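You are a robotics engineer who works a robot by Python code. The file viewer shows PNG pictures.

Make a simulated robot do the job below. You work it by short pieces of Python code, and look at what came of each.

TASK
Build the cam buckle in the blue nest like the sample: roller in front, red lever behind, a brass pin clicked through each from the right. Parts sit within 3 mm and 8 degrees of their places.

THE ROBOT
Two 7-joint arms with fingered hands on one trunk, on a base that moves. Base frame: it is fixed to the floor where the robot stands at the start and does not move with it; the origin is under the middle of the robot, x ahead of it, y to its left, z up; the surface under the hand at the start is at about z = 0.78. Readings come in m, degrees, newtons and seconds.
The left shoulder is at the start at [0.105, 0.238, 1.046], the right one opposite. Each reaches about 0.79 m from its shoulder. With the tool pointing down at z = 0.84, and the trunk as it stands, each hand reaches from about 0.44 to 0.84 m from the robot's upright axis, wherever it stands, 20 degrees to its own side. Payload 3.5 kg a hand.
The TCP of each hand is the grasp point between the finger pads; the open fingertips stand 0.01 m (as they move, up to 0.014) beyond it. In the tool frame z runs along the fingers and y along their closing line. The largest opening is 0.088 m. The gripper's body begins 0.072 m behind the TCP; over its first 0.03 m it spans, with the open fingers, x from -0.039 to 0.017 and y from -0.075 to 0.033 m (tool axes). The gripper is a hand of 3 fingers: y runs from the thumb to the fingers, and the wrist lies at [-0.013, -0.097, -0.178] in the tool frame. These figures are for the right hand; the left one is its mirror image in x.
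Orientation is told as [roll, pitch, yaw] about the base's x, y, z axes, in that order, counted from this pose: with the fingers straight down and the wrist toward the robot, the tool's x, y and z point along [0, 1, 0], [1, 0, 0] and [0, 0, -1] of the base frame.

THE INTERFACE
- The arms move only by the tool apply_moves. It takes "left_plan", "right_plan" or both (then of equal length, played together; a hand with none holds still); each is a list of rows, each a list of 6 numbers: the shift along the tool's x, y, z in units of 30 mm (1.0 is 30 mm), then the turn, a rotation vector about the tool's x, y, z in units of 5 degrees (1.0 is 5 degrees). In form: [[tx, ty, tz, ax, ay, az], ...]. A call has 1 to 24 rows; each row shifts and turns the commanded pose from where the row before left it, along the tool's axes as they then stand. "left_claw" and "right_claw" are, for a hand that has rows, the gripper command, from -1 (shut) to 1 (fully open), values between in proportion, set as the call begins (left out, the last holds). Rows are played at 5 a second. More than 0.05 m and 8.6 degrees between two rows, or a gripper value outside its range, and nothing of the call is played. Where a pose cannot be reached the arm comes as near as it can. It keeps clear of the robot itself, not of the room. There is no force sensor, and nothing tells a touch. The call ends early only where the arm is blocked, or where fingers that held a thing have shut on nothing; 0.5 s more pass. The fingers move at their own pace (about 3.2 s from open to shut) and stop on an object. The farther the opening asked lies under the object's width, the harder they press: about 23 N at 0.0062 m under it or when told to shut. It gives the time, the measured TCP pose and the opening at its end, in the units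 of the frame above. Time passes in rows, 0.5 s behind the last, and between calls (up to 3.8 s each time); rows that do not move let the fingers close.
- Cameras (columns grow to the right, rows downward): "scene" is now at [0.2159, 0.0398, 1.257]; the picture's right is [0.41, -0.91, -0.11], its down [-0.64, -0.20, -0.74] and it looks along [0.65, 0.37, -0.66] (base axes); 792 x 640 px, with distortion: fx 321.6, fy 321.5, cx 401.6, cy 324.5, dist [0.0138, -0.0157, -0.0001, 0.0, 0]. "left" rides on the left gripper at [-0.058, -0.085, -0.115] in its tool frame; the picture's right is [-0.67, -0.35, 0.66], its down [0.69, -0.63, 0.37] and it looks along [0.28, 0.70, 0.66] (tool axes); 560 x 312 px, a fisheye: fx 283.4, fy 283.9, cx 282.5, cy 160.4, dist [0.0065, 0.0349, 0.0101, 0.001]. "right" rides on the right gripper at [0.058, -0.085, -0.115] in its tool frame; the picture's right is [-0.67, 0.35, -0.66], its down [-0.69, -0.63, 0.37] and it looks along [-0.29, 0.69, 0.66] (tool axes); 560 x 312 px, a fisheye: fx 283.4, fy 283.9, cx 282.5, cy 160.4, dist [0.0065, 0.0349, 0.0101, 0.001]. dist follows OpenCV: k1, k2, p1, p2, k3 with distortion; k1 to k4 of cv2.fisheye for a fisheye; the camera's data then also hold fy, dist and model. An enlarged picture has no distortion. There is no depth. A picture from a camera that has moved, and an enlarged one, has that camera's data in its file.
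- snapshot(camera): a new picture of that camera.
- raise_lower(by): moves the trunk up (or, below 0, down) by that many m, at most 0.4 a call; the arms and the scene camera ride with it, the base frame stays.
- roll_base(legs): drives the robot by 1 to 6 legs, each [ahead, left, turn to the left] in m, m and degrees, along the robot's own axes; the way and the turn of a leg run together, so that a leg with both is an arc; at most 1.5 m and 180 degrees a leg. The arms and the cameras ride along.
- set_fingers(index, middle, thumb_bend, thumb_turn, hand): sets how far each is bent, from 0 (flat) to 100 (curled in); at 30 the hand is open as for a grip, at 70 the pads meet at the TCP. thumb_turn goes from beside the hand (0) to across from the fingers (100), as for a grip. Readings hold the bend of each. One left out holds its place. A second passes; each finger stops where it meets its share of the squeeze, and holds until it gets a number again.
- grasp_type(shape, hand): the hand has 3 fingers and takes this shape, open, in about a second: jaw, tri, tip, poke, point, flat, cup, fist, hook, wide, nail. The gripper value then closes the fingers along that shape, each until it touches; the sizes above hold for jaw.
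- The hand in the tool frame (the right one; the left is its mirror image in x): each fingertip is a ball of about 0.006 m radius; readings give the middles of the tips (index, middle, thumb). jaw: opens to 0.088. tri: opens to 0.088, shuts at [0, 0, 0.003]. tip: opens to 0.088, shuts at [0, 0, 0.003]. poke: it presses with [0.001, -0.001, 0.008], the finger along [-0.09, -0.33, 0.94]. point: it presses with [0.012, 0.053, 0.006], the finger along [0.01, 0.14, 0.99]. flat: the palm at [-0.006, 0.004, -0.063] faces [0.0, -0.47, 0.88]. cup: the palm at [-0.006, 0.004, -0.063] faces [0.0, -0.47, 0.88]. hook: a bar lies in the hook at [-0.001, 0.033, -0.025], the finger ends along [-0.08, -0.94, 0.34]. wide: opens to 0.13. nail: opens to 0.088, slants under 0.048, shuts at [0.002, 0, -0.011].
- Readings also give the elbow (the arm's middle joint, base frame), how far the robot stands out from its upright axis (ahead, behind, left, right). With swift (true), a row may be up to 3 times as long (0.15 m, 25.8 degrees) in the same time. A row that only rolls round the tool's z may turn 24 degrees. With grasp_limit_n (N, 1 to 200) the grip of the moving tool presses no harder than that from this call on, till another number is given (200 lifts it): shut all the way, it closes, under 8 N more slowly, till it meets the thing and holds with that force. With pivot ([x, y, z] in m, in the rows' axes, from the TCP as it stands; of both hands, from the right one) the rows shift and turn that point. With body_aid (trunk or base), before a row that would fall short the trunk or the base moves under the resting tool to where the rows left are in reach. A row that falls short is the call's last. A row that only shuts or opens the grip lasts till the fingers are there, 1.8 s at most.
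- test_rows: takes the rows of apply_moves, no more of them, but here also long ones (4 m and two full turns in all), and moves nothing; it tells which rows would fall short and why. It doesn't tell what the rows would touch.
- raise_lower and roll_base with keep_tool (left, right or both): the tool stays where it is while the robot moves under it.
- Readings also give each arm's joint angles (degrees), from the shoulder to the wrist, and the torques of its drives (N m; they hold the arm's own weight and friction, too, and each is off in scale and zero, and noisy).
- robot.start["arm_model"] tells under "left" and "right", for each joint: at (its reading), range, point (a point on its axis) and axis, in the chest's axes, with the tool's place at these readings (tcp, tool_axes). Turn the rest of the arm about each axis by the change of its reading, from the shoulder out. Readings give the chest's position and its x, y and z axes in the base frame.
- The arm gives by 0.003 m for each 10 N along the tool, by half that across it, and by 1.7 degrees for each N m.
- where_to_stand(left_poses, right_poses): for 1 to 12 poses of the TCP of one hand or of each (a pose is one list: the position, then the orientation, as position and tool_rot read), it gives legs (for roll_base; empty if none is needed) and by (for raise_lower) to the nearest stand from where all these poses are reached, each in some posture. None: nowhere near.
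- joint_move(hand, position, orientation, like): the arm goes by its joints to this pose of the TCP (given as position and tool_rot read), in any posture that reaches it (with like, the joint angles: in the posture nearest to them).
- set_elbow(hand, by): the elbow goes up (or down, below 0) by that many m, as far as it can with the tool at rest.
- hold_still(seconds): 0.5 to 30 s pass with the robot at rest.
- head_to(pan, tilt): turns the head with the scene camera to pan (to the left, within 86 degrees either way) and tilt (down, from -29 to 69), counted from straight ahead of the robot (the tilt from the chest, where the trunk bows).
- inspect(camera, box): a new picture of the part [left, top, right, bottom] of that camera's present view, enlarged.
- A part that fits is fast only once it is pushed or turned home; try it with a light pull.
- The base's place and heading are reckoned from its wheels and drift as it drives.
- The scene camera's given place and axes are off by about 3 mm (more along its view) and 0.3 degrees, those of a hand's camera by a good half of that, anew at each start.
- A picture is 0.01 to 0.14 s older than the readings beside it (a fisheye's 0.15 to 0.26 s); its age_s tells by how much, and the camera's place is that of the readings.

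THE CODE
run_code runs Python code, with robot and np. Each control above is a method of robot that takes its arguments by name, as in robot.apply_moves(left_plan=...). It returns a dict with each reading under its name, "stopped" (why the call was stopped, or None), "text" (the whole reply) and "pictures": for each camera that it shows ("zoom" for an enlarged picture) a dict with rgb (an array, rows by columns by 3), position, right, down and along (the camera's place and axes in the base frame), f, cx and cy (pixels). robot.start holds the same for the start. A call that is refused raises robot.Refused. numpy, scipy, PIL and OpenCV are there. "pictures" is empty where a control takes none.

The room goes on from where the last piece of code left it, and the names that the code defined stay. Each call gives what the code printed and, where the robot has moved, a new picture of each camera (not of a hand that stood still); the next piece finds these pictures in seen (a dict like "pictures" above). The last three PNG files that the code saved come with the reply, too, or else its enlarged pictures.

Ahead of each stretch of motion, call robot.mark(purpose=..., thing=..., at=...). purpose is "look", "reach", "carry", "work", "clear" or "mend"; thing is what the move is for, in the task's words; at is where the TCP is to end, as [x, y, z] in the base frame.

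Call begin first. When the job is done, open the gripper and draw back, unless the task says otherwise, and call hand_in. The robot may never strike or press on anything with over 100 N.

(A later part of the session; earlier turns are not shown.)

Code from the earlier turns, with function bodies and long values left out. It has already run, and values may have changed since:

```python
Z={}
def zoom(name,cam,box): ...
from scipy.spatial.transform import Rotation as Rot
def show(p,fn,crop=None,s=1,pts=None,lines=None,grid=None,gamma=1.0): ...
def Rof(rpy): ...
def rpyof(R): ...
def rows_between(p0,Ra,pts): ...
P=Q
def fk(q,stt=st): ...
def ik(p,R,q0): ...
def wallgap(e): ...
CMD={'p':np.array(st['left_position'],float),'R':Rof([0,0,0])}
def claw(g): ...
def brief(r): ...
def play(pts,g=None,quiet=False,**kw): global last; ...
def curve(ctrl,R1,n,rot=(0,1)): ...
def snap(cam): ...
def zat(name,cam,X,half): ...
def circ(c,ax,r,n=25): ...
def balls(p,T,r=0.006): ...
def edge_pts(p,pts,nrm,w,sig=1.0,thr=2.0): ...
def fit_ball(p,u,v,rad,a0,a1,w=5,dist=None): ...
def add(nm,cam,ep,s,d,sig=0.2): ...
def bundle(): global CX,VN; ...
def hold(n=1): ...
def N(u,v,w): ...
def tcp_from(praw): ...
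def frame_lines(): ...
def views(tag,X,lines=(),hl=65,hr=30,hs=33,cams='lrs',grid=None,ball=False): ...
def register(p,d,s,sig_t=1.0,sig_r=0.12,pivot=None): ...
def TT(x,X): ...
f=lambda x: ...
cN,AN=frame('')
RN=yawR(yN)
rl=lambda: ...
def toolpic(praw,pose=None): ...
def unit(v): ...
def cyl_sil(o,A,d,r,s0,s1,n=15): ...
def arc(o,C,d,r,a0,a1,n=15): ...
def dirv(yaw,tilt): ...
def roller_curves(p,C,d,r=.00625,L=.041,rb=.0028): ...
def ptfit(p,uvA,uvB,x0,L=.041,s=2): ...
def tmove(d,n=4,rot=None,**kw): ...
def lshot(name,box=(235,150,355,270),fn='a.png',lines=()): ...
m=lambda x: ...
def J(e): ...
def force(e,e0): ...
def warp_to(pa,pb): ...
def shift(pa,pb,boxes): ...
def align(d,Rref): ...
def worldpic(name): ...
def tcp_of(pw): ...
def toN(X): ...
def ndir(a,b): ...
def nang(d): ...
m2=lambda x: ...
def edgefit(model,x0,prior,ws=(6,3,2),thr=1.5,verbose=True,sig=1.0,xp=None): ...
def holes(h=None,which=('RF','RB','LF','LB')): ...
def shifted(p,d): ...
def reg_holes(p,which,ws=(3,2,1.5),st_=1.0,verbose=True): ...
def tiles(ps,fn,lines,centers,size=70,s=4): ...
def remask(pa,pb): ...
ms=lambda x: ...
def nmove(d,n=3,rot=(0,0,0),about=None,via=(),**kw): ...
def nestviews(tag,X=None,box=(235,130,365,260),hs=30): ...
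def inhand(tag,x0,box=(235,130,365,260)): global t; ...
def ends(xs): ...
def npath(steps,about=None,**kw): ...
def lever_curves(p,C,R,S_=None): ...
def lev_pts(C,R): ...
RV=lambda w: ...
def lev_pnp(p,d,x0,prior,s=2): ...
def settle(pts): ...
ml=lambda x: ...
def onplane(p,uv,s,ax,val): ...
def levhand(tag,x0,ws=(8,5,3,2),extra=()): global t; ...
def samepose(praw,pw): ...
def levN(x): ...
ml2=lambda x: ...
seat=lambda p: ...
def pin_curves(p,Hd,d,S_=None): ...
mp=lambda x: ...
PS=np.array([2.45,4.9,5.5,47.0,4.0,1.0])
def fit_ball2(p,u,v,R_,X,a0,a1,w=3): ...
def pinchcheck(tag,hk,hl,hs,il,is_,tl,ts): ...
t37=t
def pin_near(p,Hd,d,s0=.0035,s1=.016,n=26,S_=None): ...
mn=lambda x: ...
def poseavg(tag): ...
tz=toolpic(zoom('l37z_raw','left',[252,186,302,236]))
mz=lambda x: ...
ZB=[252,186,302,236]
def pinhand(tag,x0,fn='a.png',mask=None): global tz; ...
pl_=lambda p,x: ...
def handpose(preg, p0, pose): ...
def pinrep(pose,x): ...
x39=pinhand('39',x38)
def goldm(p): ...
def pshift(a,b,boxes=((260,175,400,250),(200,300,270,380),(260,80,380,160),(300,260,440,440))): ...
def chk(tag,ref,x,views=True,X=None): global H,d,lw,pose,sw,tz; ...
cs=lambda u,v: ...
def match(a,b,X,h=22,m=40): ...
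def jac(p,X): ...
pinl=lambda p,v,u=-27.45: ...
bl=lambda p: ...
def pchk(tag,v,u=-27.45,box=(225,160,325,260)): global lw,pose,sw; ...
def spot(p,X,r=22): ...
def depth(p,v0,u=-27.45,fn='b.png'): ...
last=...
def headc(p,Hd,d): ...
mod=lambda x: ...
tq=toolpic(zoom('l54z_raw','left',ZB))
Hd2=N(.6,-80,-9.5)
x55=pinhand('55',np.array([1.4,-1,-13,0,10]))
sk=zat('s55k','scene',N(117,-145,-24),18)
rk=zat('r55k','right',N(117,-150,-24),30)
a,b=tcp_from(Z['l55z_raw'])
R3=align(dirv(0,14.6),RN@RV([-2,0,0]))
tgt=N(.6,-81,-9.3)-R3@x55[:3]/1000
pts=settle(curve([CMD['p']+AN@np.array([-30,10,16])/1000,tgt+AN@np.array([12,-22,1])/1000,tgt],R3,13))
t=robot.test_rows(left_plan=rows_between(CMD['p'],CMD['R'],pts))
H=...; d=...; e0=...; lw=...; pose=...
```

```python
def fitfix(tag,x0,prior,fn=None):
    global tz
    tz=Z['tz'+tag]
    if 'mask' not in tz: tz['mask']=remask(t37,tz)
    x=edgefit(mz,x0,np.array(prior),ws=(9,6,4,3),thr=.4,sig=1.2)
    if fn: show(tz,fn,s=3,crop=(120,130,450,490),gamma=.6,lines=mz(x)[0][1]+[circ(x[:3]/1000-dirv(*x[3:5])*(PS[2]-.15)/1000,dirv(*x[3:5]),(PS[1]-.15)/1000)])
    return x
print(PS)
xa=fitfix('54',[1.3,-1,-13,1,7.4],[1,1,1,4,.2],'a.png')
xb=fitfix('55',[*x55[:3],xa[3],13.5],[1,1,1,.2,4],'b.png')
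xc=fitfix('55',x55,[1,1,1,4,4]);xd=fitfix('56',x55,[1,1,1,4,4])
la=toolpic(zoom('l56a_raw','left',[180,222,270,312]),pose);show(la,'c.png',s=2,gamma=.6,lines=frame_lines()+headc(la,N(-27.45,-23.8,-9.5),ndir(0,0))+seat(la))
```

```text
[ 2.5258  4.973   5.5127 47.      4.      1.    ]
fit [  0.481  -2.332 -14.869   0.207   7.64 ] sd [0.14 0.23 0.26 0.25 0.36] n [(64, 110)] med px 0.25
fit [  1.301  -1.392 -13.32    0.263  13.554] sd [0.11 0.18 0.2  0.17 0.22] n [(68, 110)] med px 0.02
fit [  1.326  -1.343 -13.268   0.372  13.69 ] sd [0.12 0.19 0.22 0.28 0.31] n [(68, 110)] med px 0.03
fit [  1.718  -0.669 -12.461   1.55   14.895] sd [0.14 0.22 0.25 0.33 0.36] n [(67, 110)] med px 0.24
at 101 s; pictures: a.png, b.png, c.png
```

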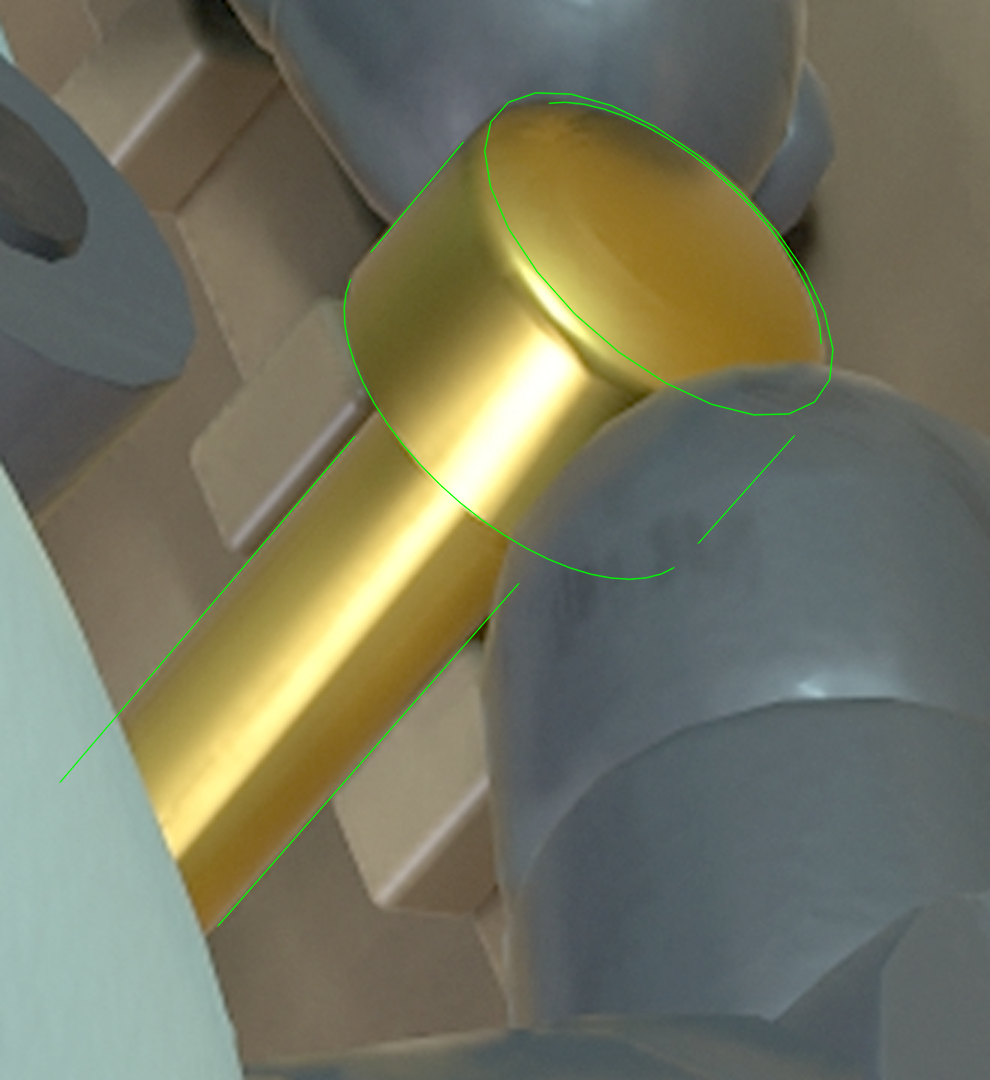

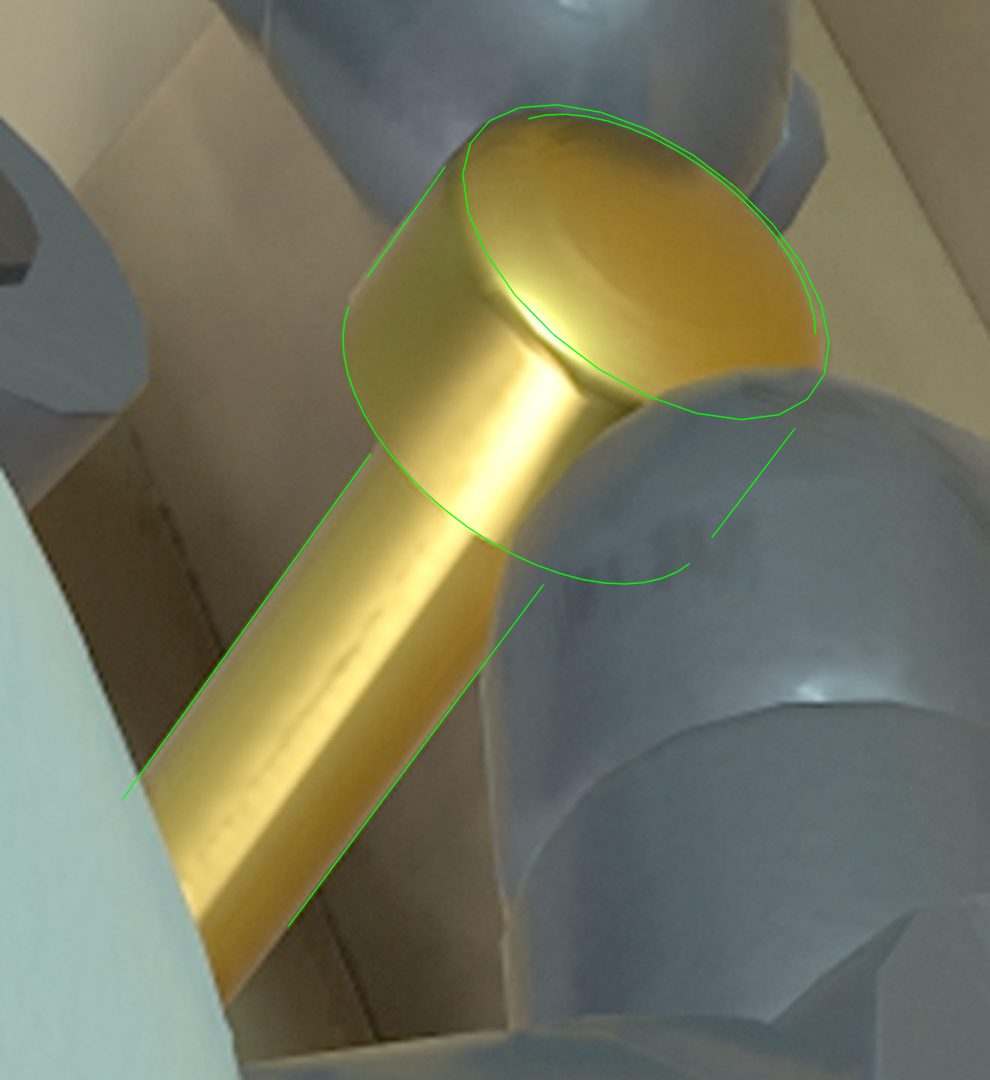

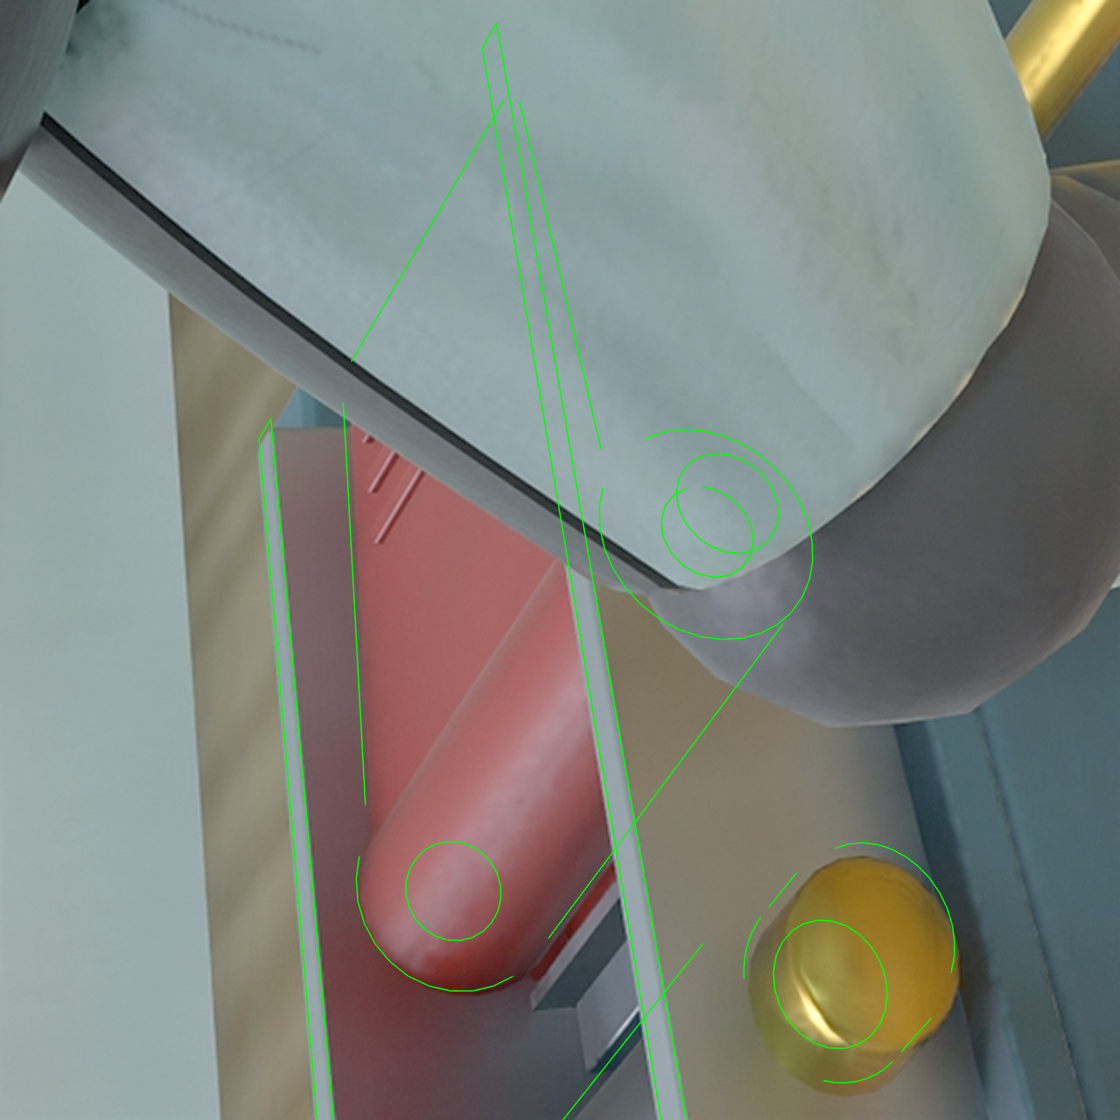

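```python
xh=np.array([1.4,-1.25,-13.1,.4,13.8]);pinrep(pose,xh);pinrep((CMD['p'],CMD['R']),xh)
robot.mark(purpose='work',thing='brass pin',at=[float(a) for a in CMD['p']+AN@np.array([0,37,0])/1000])
r_=(-.7,0,.2)
npath([(-.1,3,-.1,-.4,0,.1),(-.2,6.3,-.2,*r_),(-.2,8.8,-.2,*r_),(-.2,10.7,-.2,*r_),(-.2,12.3,-.2,*r_),(-.2,12.3,-.2,*r_)],about=xh[:3])
chk('57','56',xh,X=N(-5,-45,0))
```

```text
head [  0.33 -79.79  -9.87] tip [  0.44 -32.79  -9.27] ang [0.13 0.73]
head [  0.81 -80.81  -9.52] tip [  1.1  -33.81  -8.85] ang [0.36 0.81]
stopped None t 102.4 pos [0.602, 0.2107, 0.8119] rot [13.7, -1.9, -12.0] gap 0.007 bend [74.0, 97.0, 50.0, 100.0]
 cmd [0.6008 0.2097 0.8126] [ 13.9   -2.   -12.04] err mm [ 1.2  1.  -0.7]
 tips [[-0.0032, 0.0077, -0.0108], [0.0075, -0.0025, -0.0452], [-0.0021, -0.0103, -0.012]] elbow [0.3288, 0.439, 0.9662] wall 0.113
 q [43.9, 71.5, -32.7, 130.2, 66.0, -94.8, 74.9] tau [6.6, 7.43, 7.18, 1.19, -0.41, 0.13, 0.01] chest [0.1478, -0.0595, 1.0543] base [0.0954, -0.0611, 0.0]
F [ 0.   0.3 -0.3]
shift px (15 px = 1 mm) head, shaft, index, thumb [(0, 0, 1.0), (2, -3, 0.99), (0, 0, 1.0), (0, 0, 1.0)]
head [  1.17 -67.88 -10.25] tip [  1.27 -20.88 -10.35] ang [ 0.12 -0.12]
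at 102 s; pictures: scene, left, a.png, b.png, c.png
```

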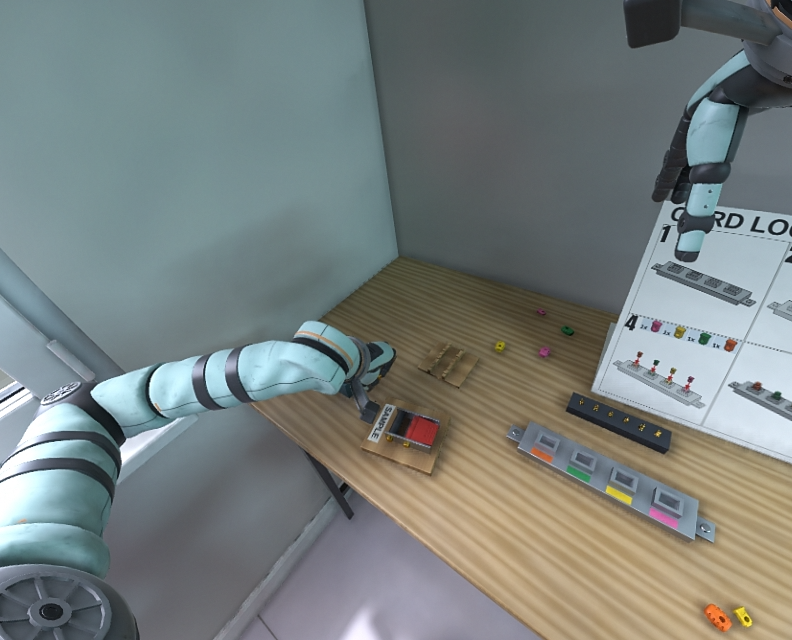

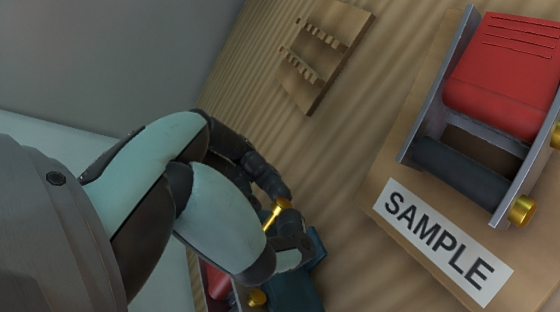

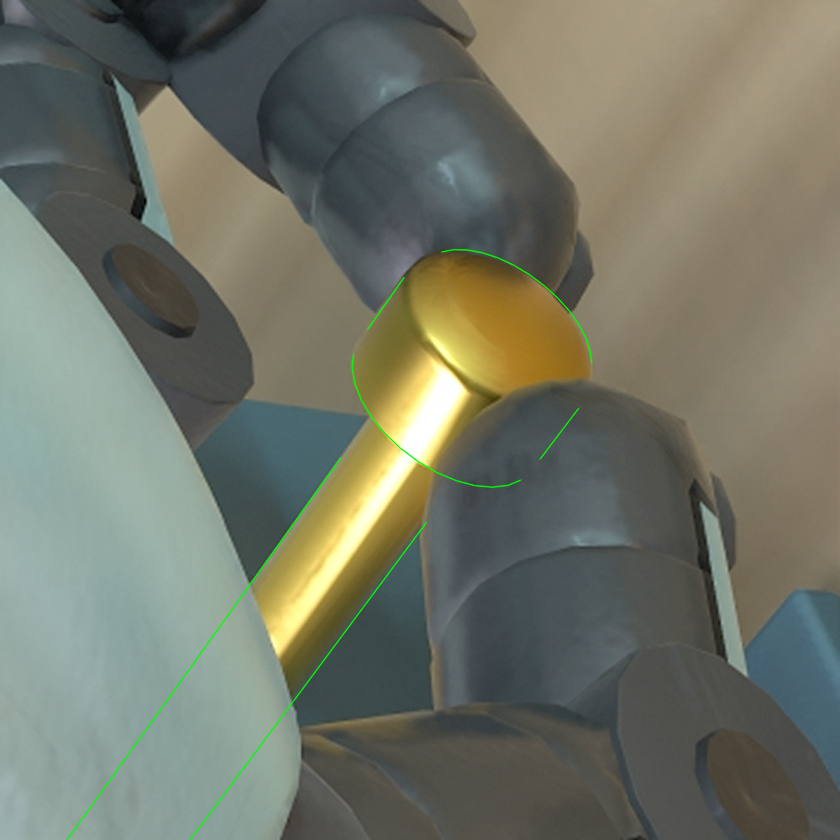

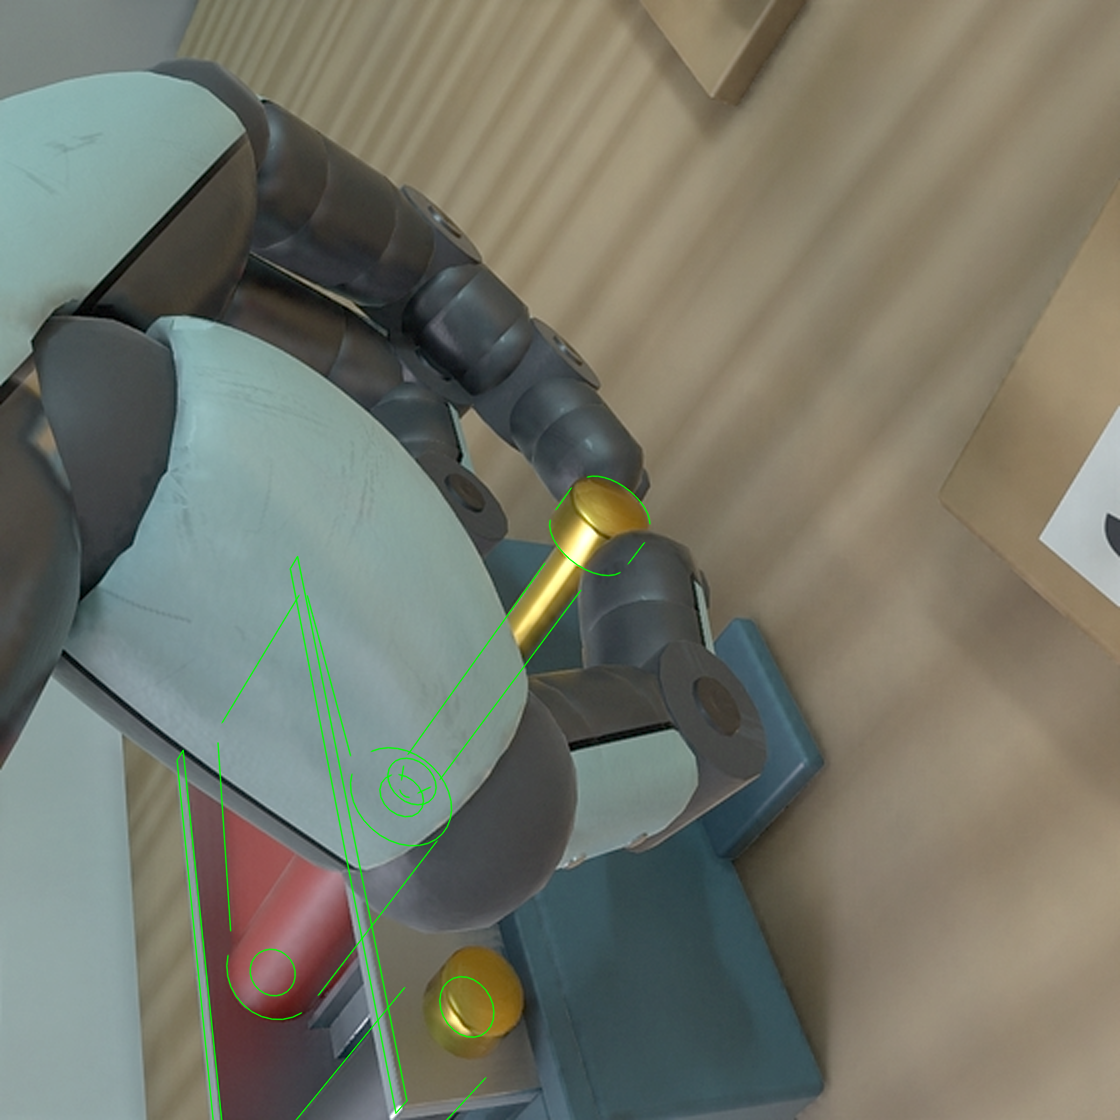

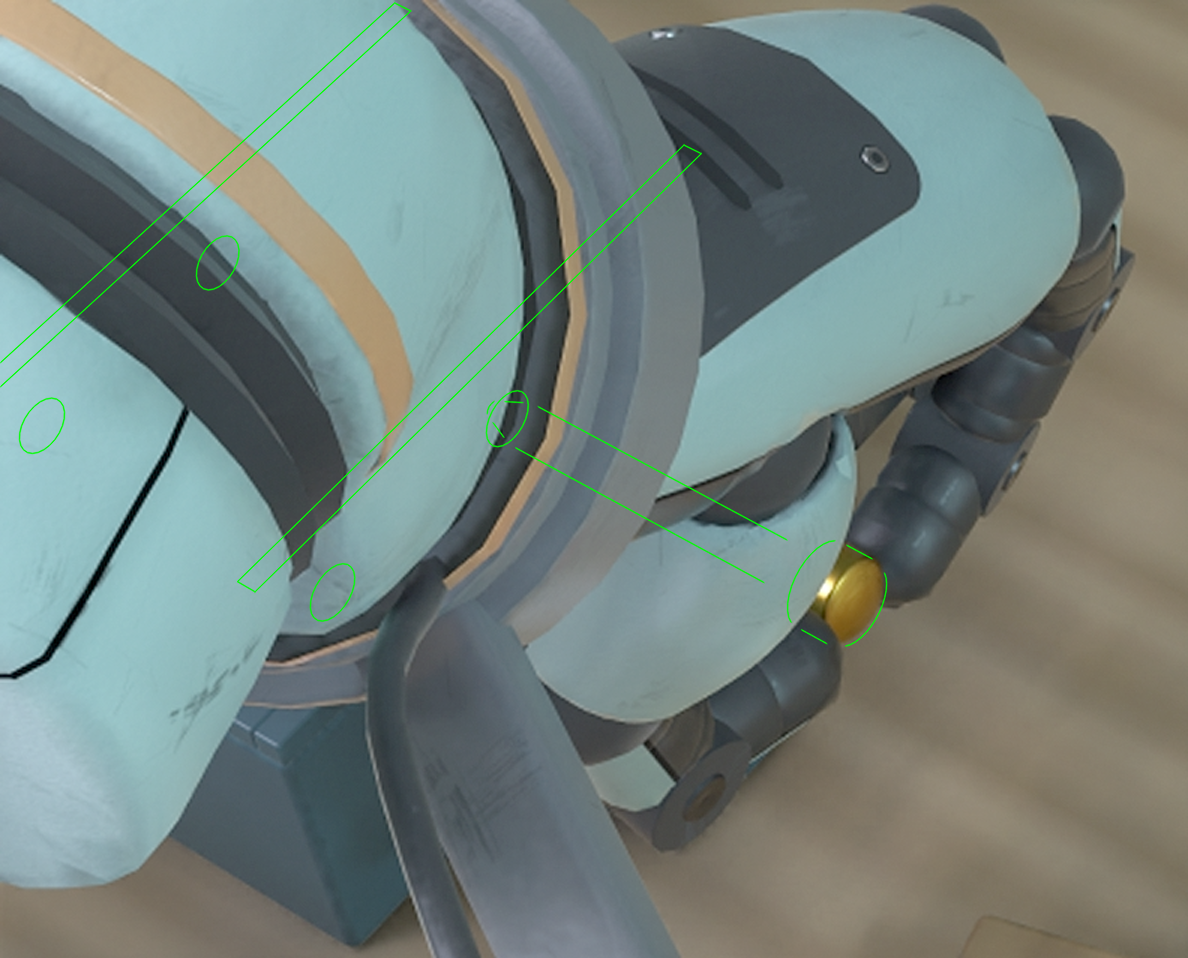

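```python
npath([(0,1.7,0),(-.1,3.4,0),(-.1,5.2,0),(-.1,5.2,0)],quiet=True)
chk('58','57',xh,X=N(-5,-45,0),views=False)
show(lw,'b.png',s=2,gamma=.7,lines=frame_lines()+pin_curves(lw,H,d)+seat(lw))
```

```text
F [-0.1  0.1  0. ]
shift px (15 px = 1 mm) head, shaft, index, thumb [(0, 0, 1.0), (0, 0, 1.0), (0, 0, 1.0), (0, 0, 1.0)]
head [  0.38 -62.84 -10.11] tip [  0.51 -15.84 -10.11] ang [ 0.16 -0.  ]
at 103 s; pictures: scene, left, a.png, b.png
```

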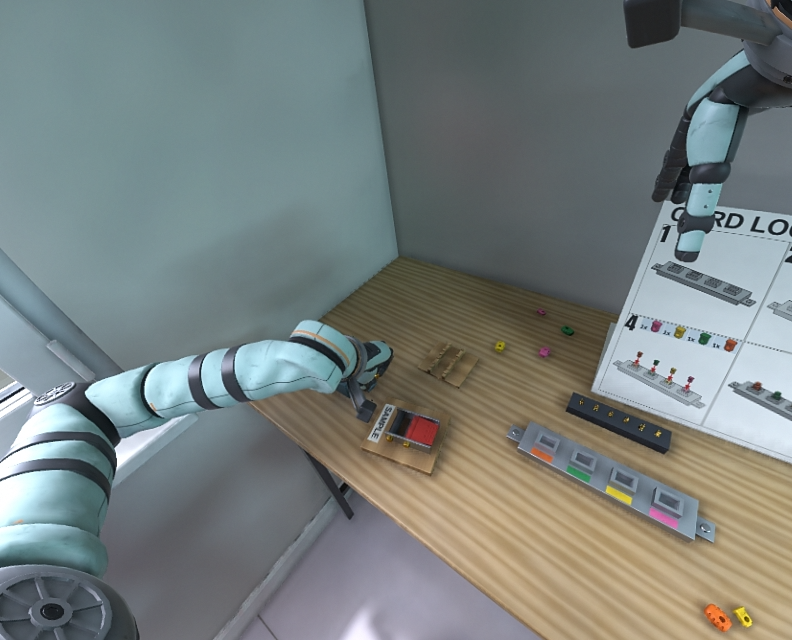

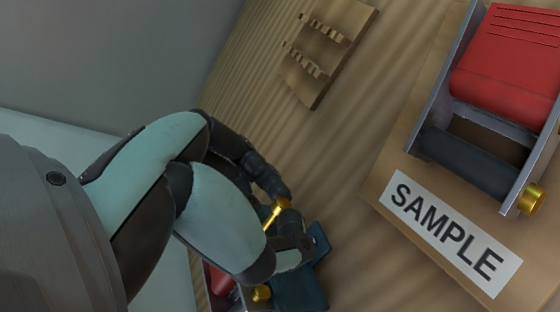

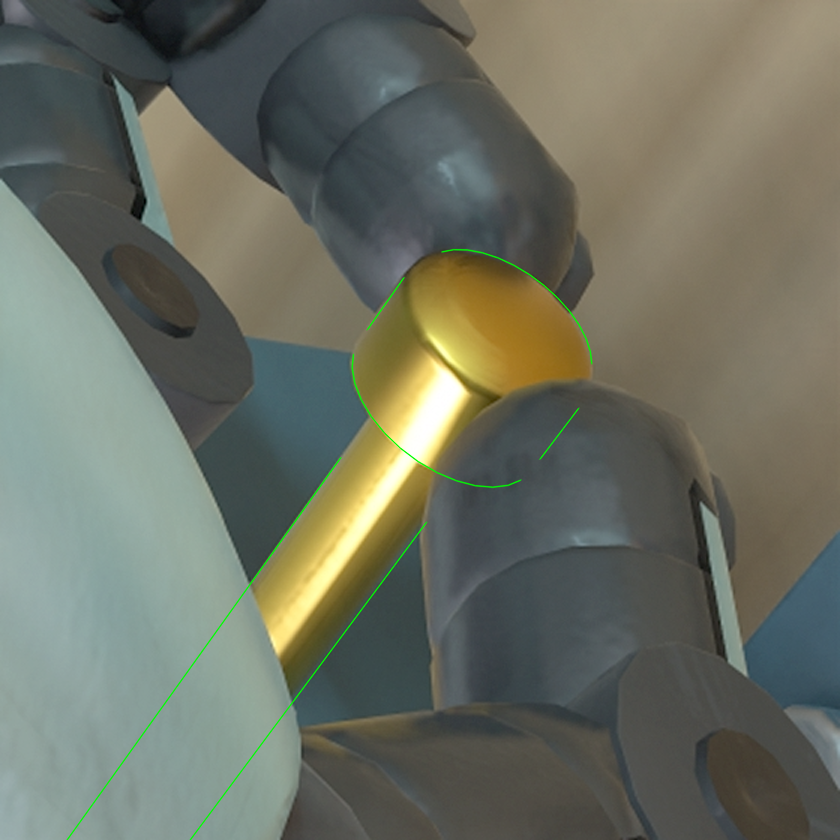

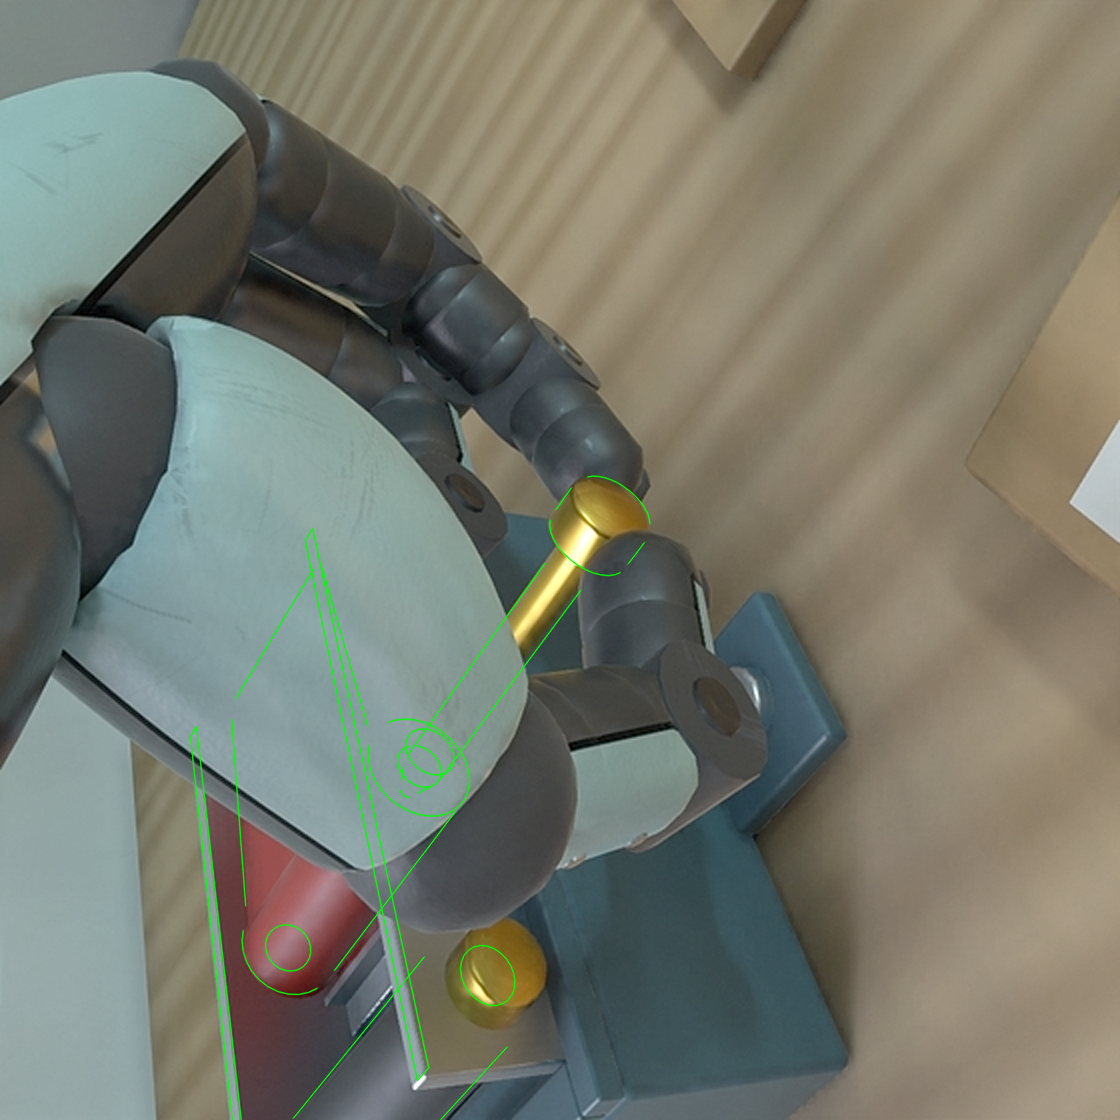

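```python
npath([(0,3,0),(0,7.5,.1),(0,12,.2),(0,16,.2),(0,19,.2),(0,21.3,.2),(0,21.3,.2)],quiet=True)
chk('59','57',xh,X=N(-5,-30,0))
```

```text
F [0.2 0.2 0.2]
shift px (15 px = 1 mm) head, shaft, index, thumb [(32, -40, 0.52), (15, -40, 0.98), (-29, -40, 0.3), (-7, -20, 0.93)]
head [  0.58 -41.95 -10.  ] tip [ 0.66  5.05 -9.95] ang [0.1  0.06]
at 105 s; pictures: scene, left, a.png, b.png, c.png
```

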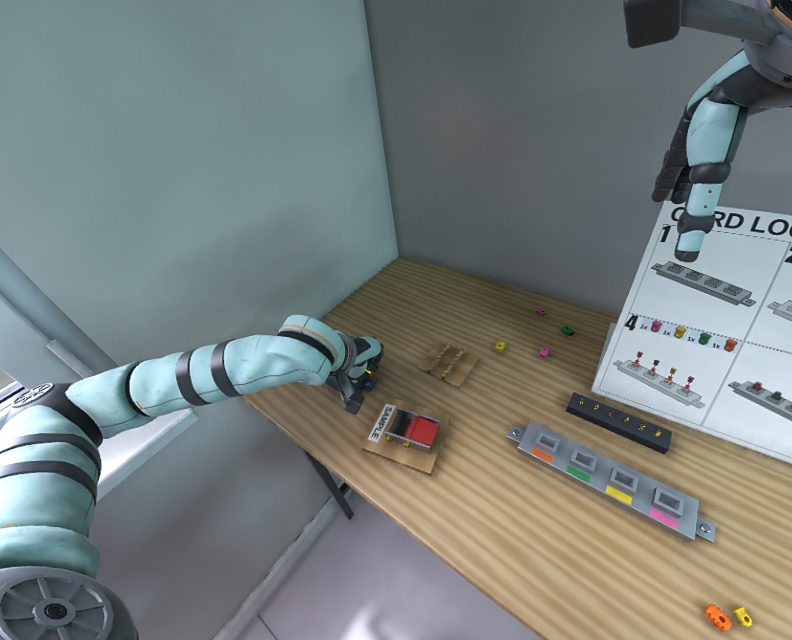

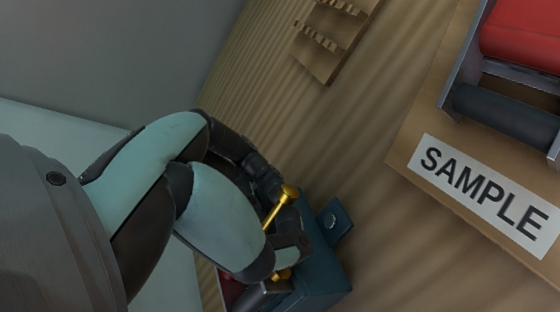

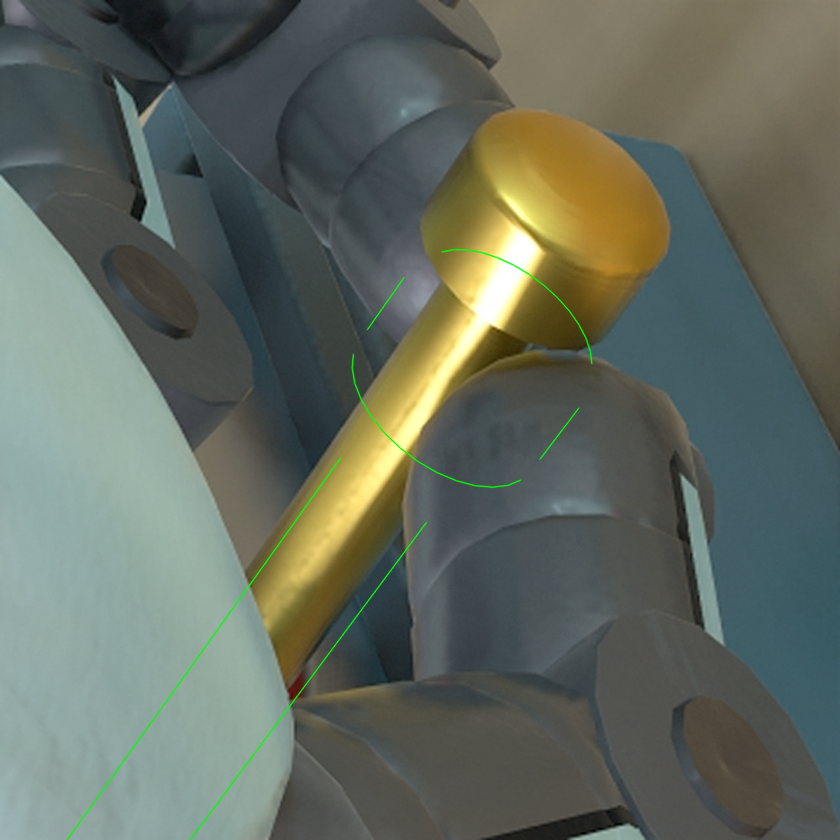

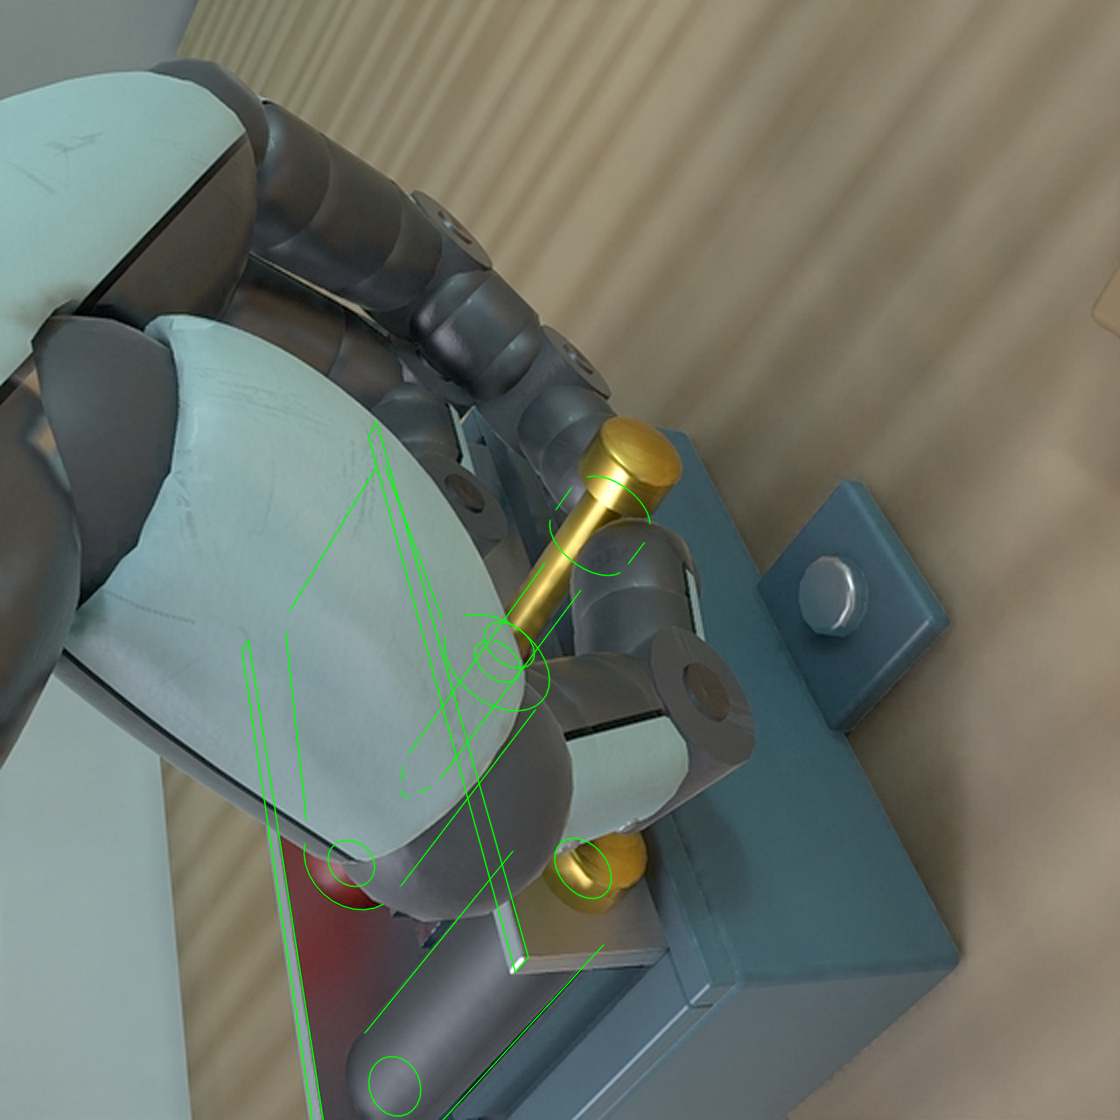

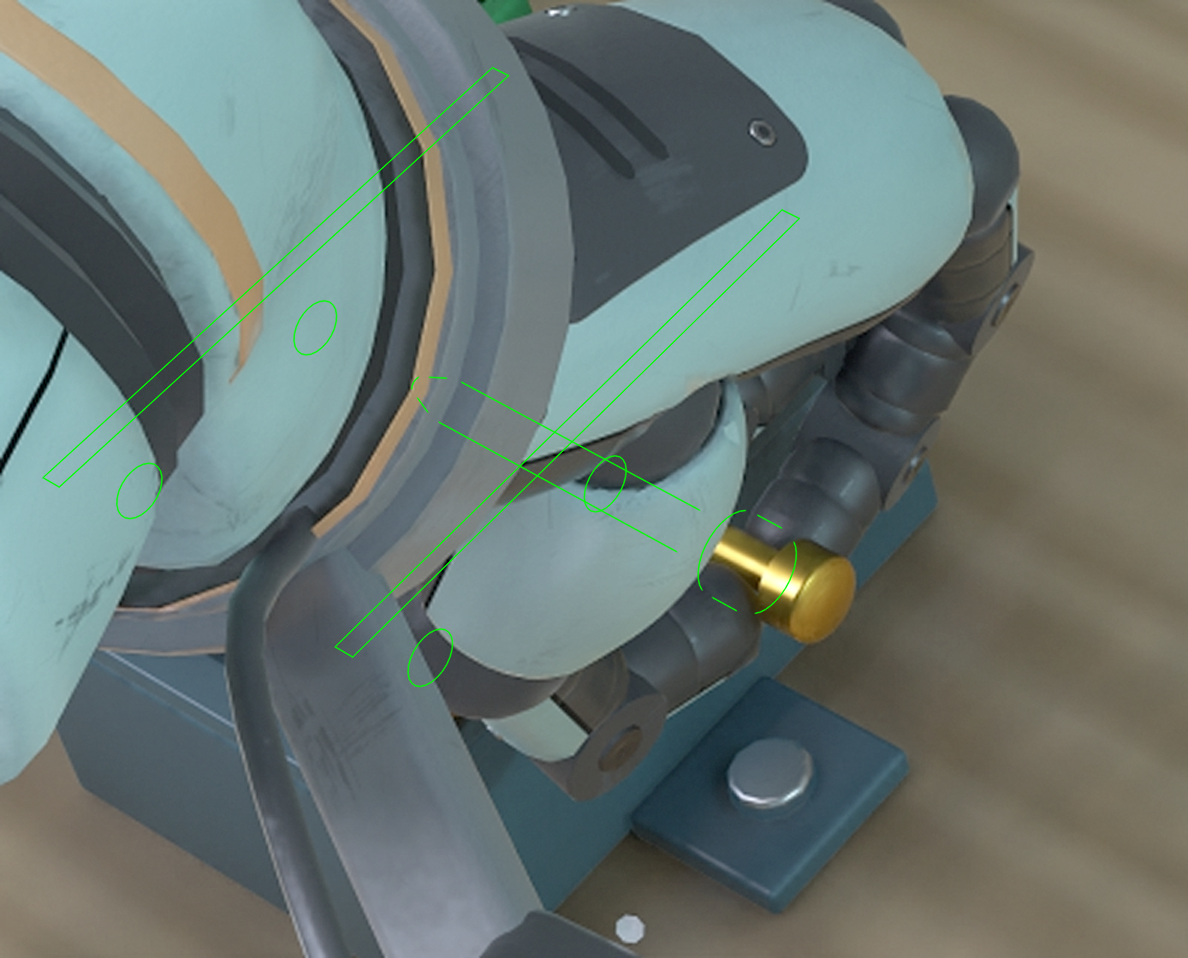

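```python
brief(last)
tz=Z['tz59'];tz['mask']=[[(0,110),(90,220),(170,400),(200,480),(195,560),(0,560)],[(268,460),(268,320),(290,270),(340,238),(400,232),(440,255),(480,320),(560,560),(190,560),(195,470)]]
def mz2(x):
    Hd=x[:3]/1000;d=dirv(*x[3:5]);o=tz['position'];rs,rh,lh=PS[:3]/1000
    return [(tz,cyl_sil(o,Hd,d,rs,.004,.024,24)+cyl_sil(o,Hd,d,rh,-lh+.0012,-.0008,8)+[arc(o,Hd,d,rh,-85,85,24),arc(o,Hd-d*lh,d,rh-.0004,110,250,14)])]
x59=edgefit(mz2,[-6,-1.2,-15.3,0,15],np.array([2,2,2,5,5]),ws=(16,10,6,4,3),thr=.4,sig=1.5)
show(tz,'a.png',s=2,gamma=.6,lines=mz2(x59)[0][1])
la=toolpic(zoom('l59a_raw','left',[205,202,315,312]),pose)
H,d=pinrep(pose,x59)
show(la,'b.png',s=2,gamma=.55,lines=frame_lines()+seat(la)[:-2])
sa=zat('s59a','scene',N(0,-45,-10),16);show(sa,'c.png',s=1.5,gamma=.6,lines=pin_curves(sa,H,d),pts=[P['screw']])
```

```text
stopped None t 105.2 pos [0.6063, 0.2357, 0.8128] rot [13.8, -2.0, -12.0] gap 0.0034 bend [75.0, 97.0, 50.0, 100.0]
 cmd [0.6063 0.2356 0.8128] [ 13.9   -2.   -12.04] err mm [-0.   0.1 -0. ]
 tips [[-0.0025, 0.005, -0.0112], [0.0075, -0.0025, -0.0452], [-0.0021, -0.0088, -0.012]] elbow [0.3122, 0.4477, 0.9769] wall 0.108
 q [40.7, 75.3, -29.9, 128.3, 65.7, -88.2, 69.8] tau [6.93, 7.33, 7.48, 1.09, -0.45, 0.13, 0.03] chest [0.1478, -0.0594, 1.0543] base [0.0954, -0.061, 0.0]
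fit [ -6.644  -0.826 -16.044   0.786  15.632] sd [0.09 0.16 0.19 0.28 0.25] n [(84, 102)] med px 0.29
head [  1.02 -50.46  -9.05] tip [  1.45  -3.48 -10.49] ang [ 0.53 -1.76]
at 105 s; pictures: a.png, b.png, c.png
```

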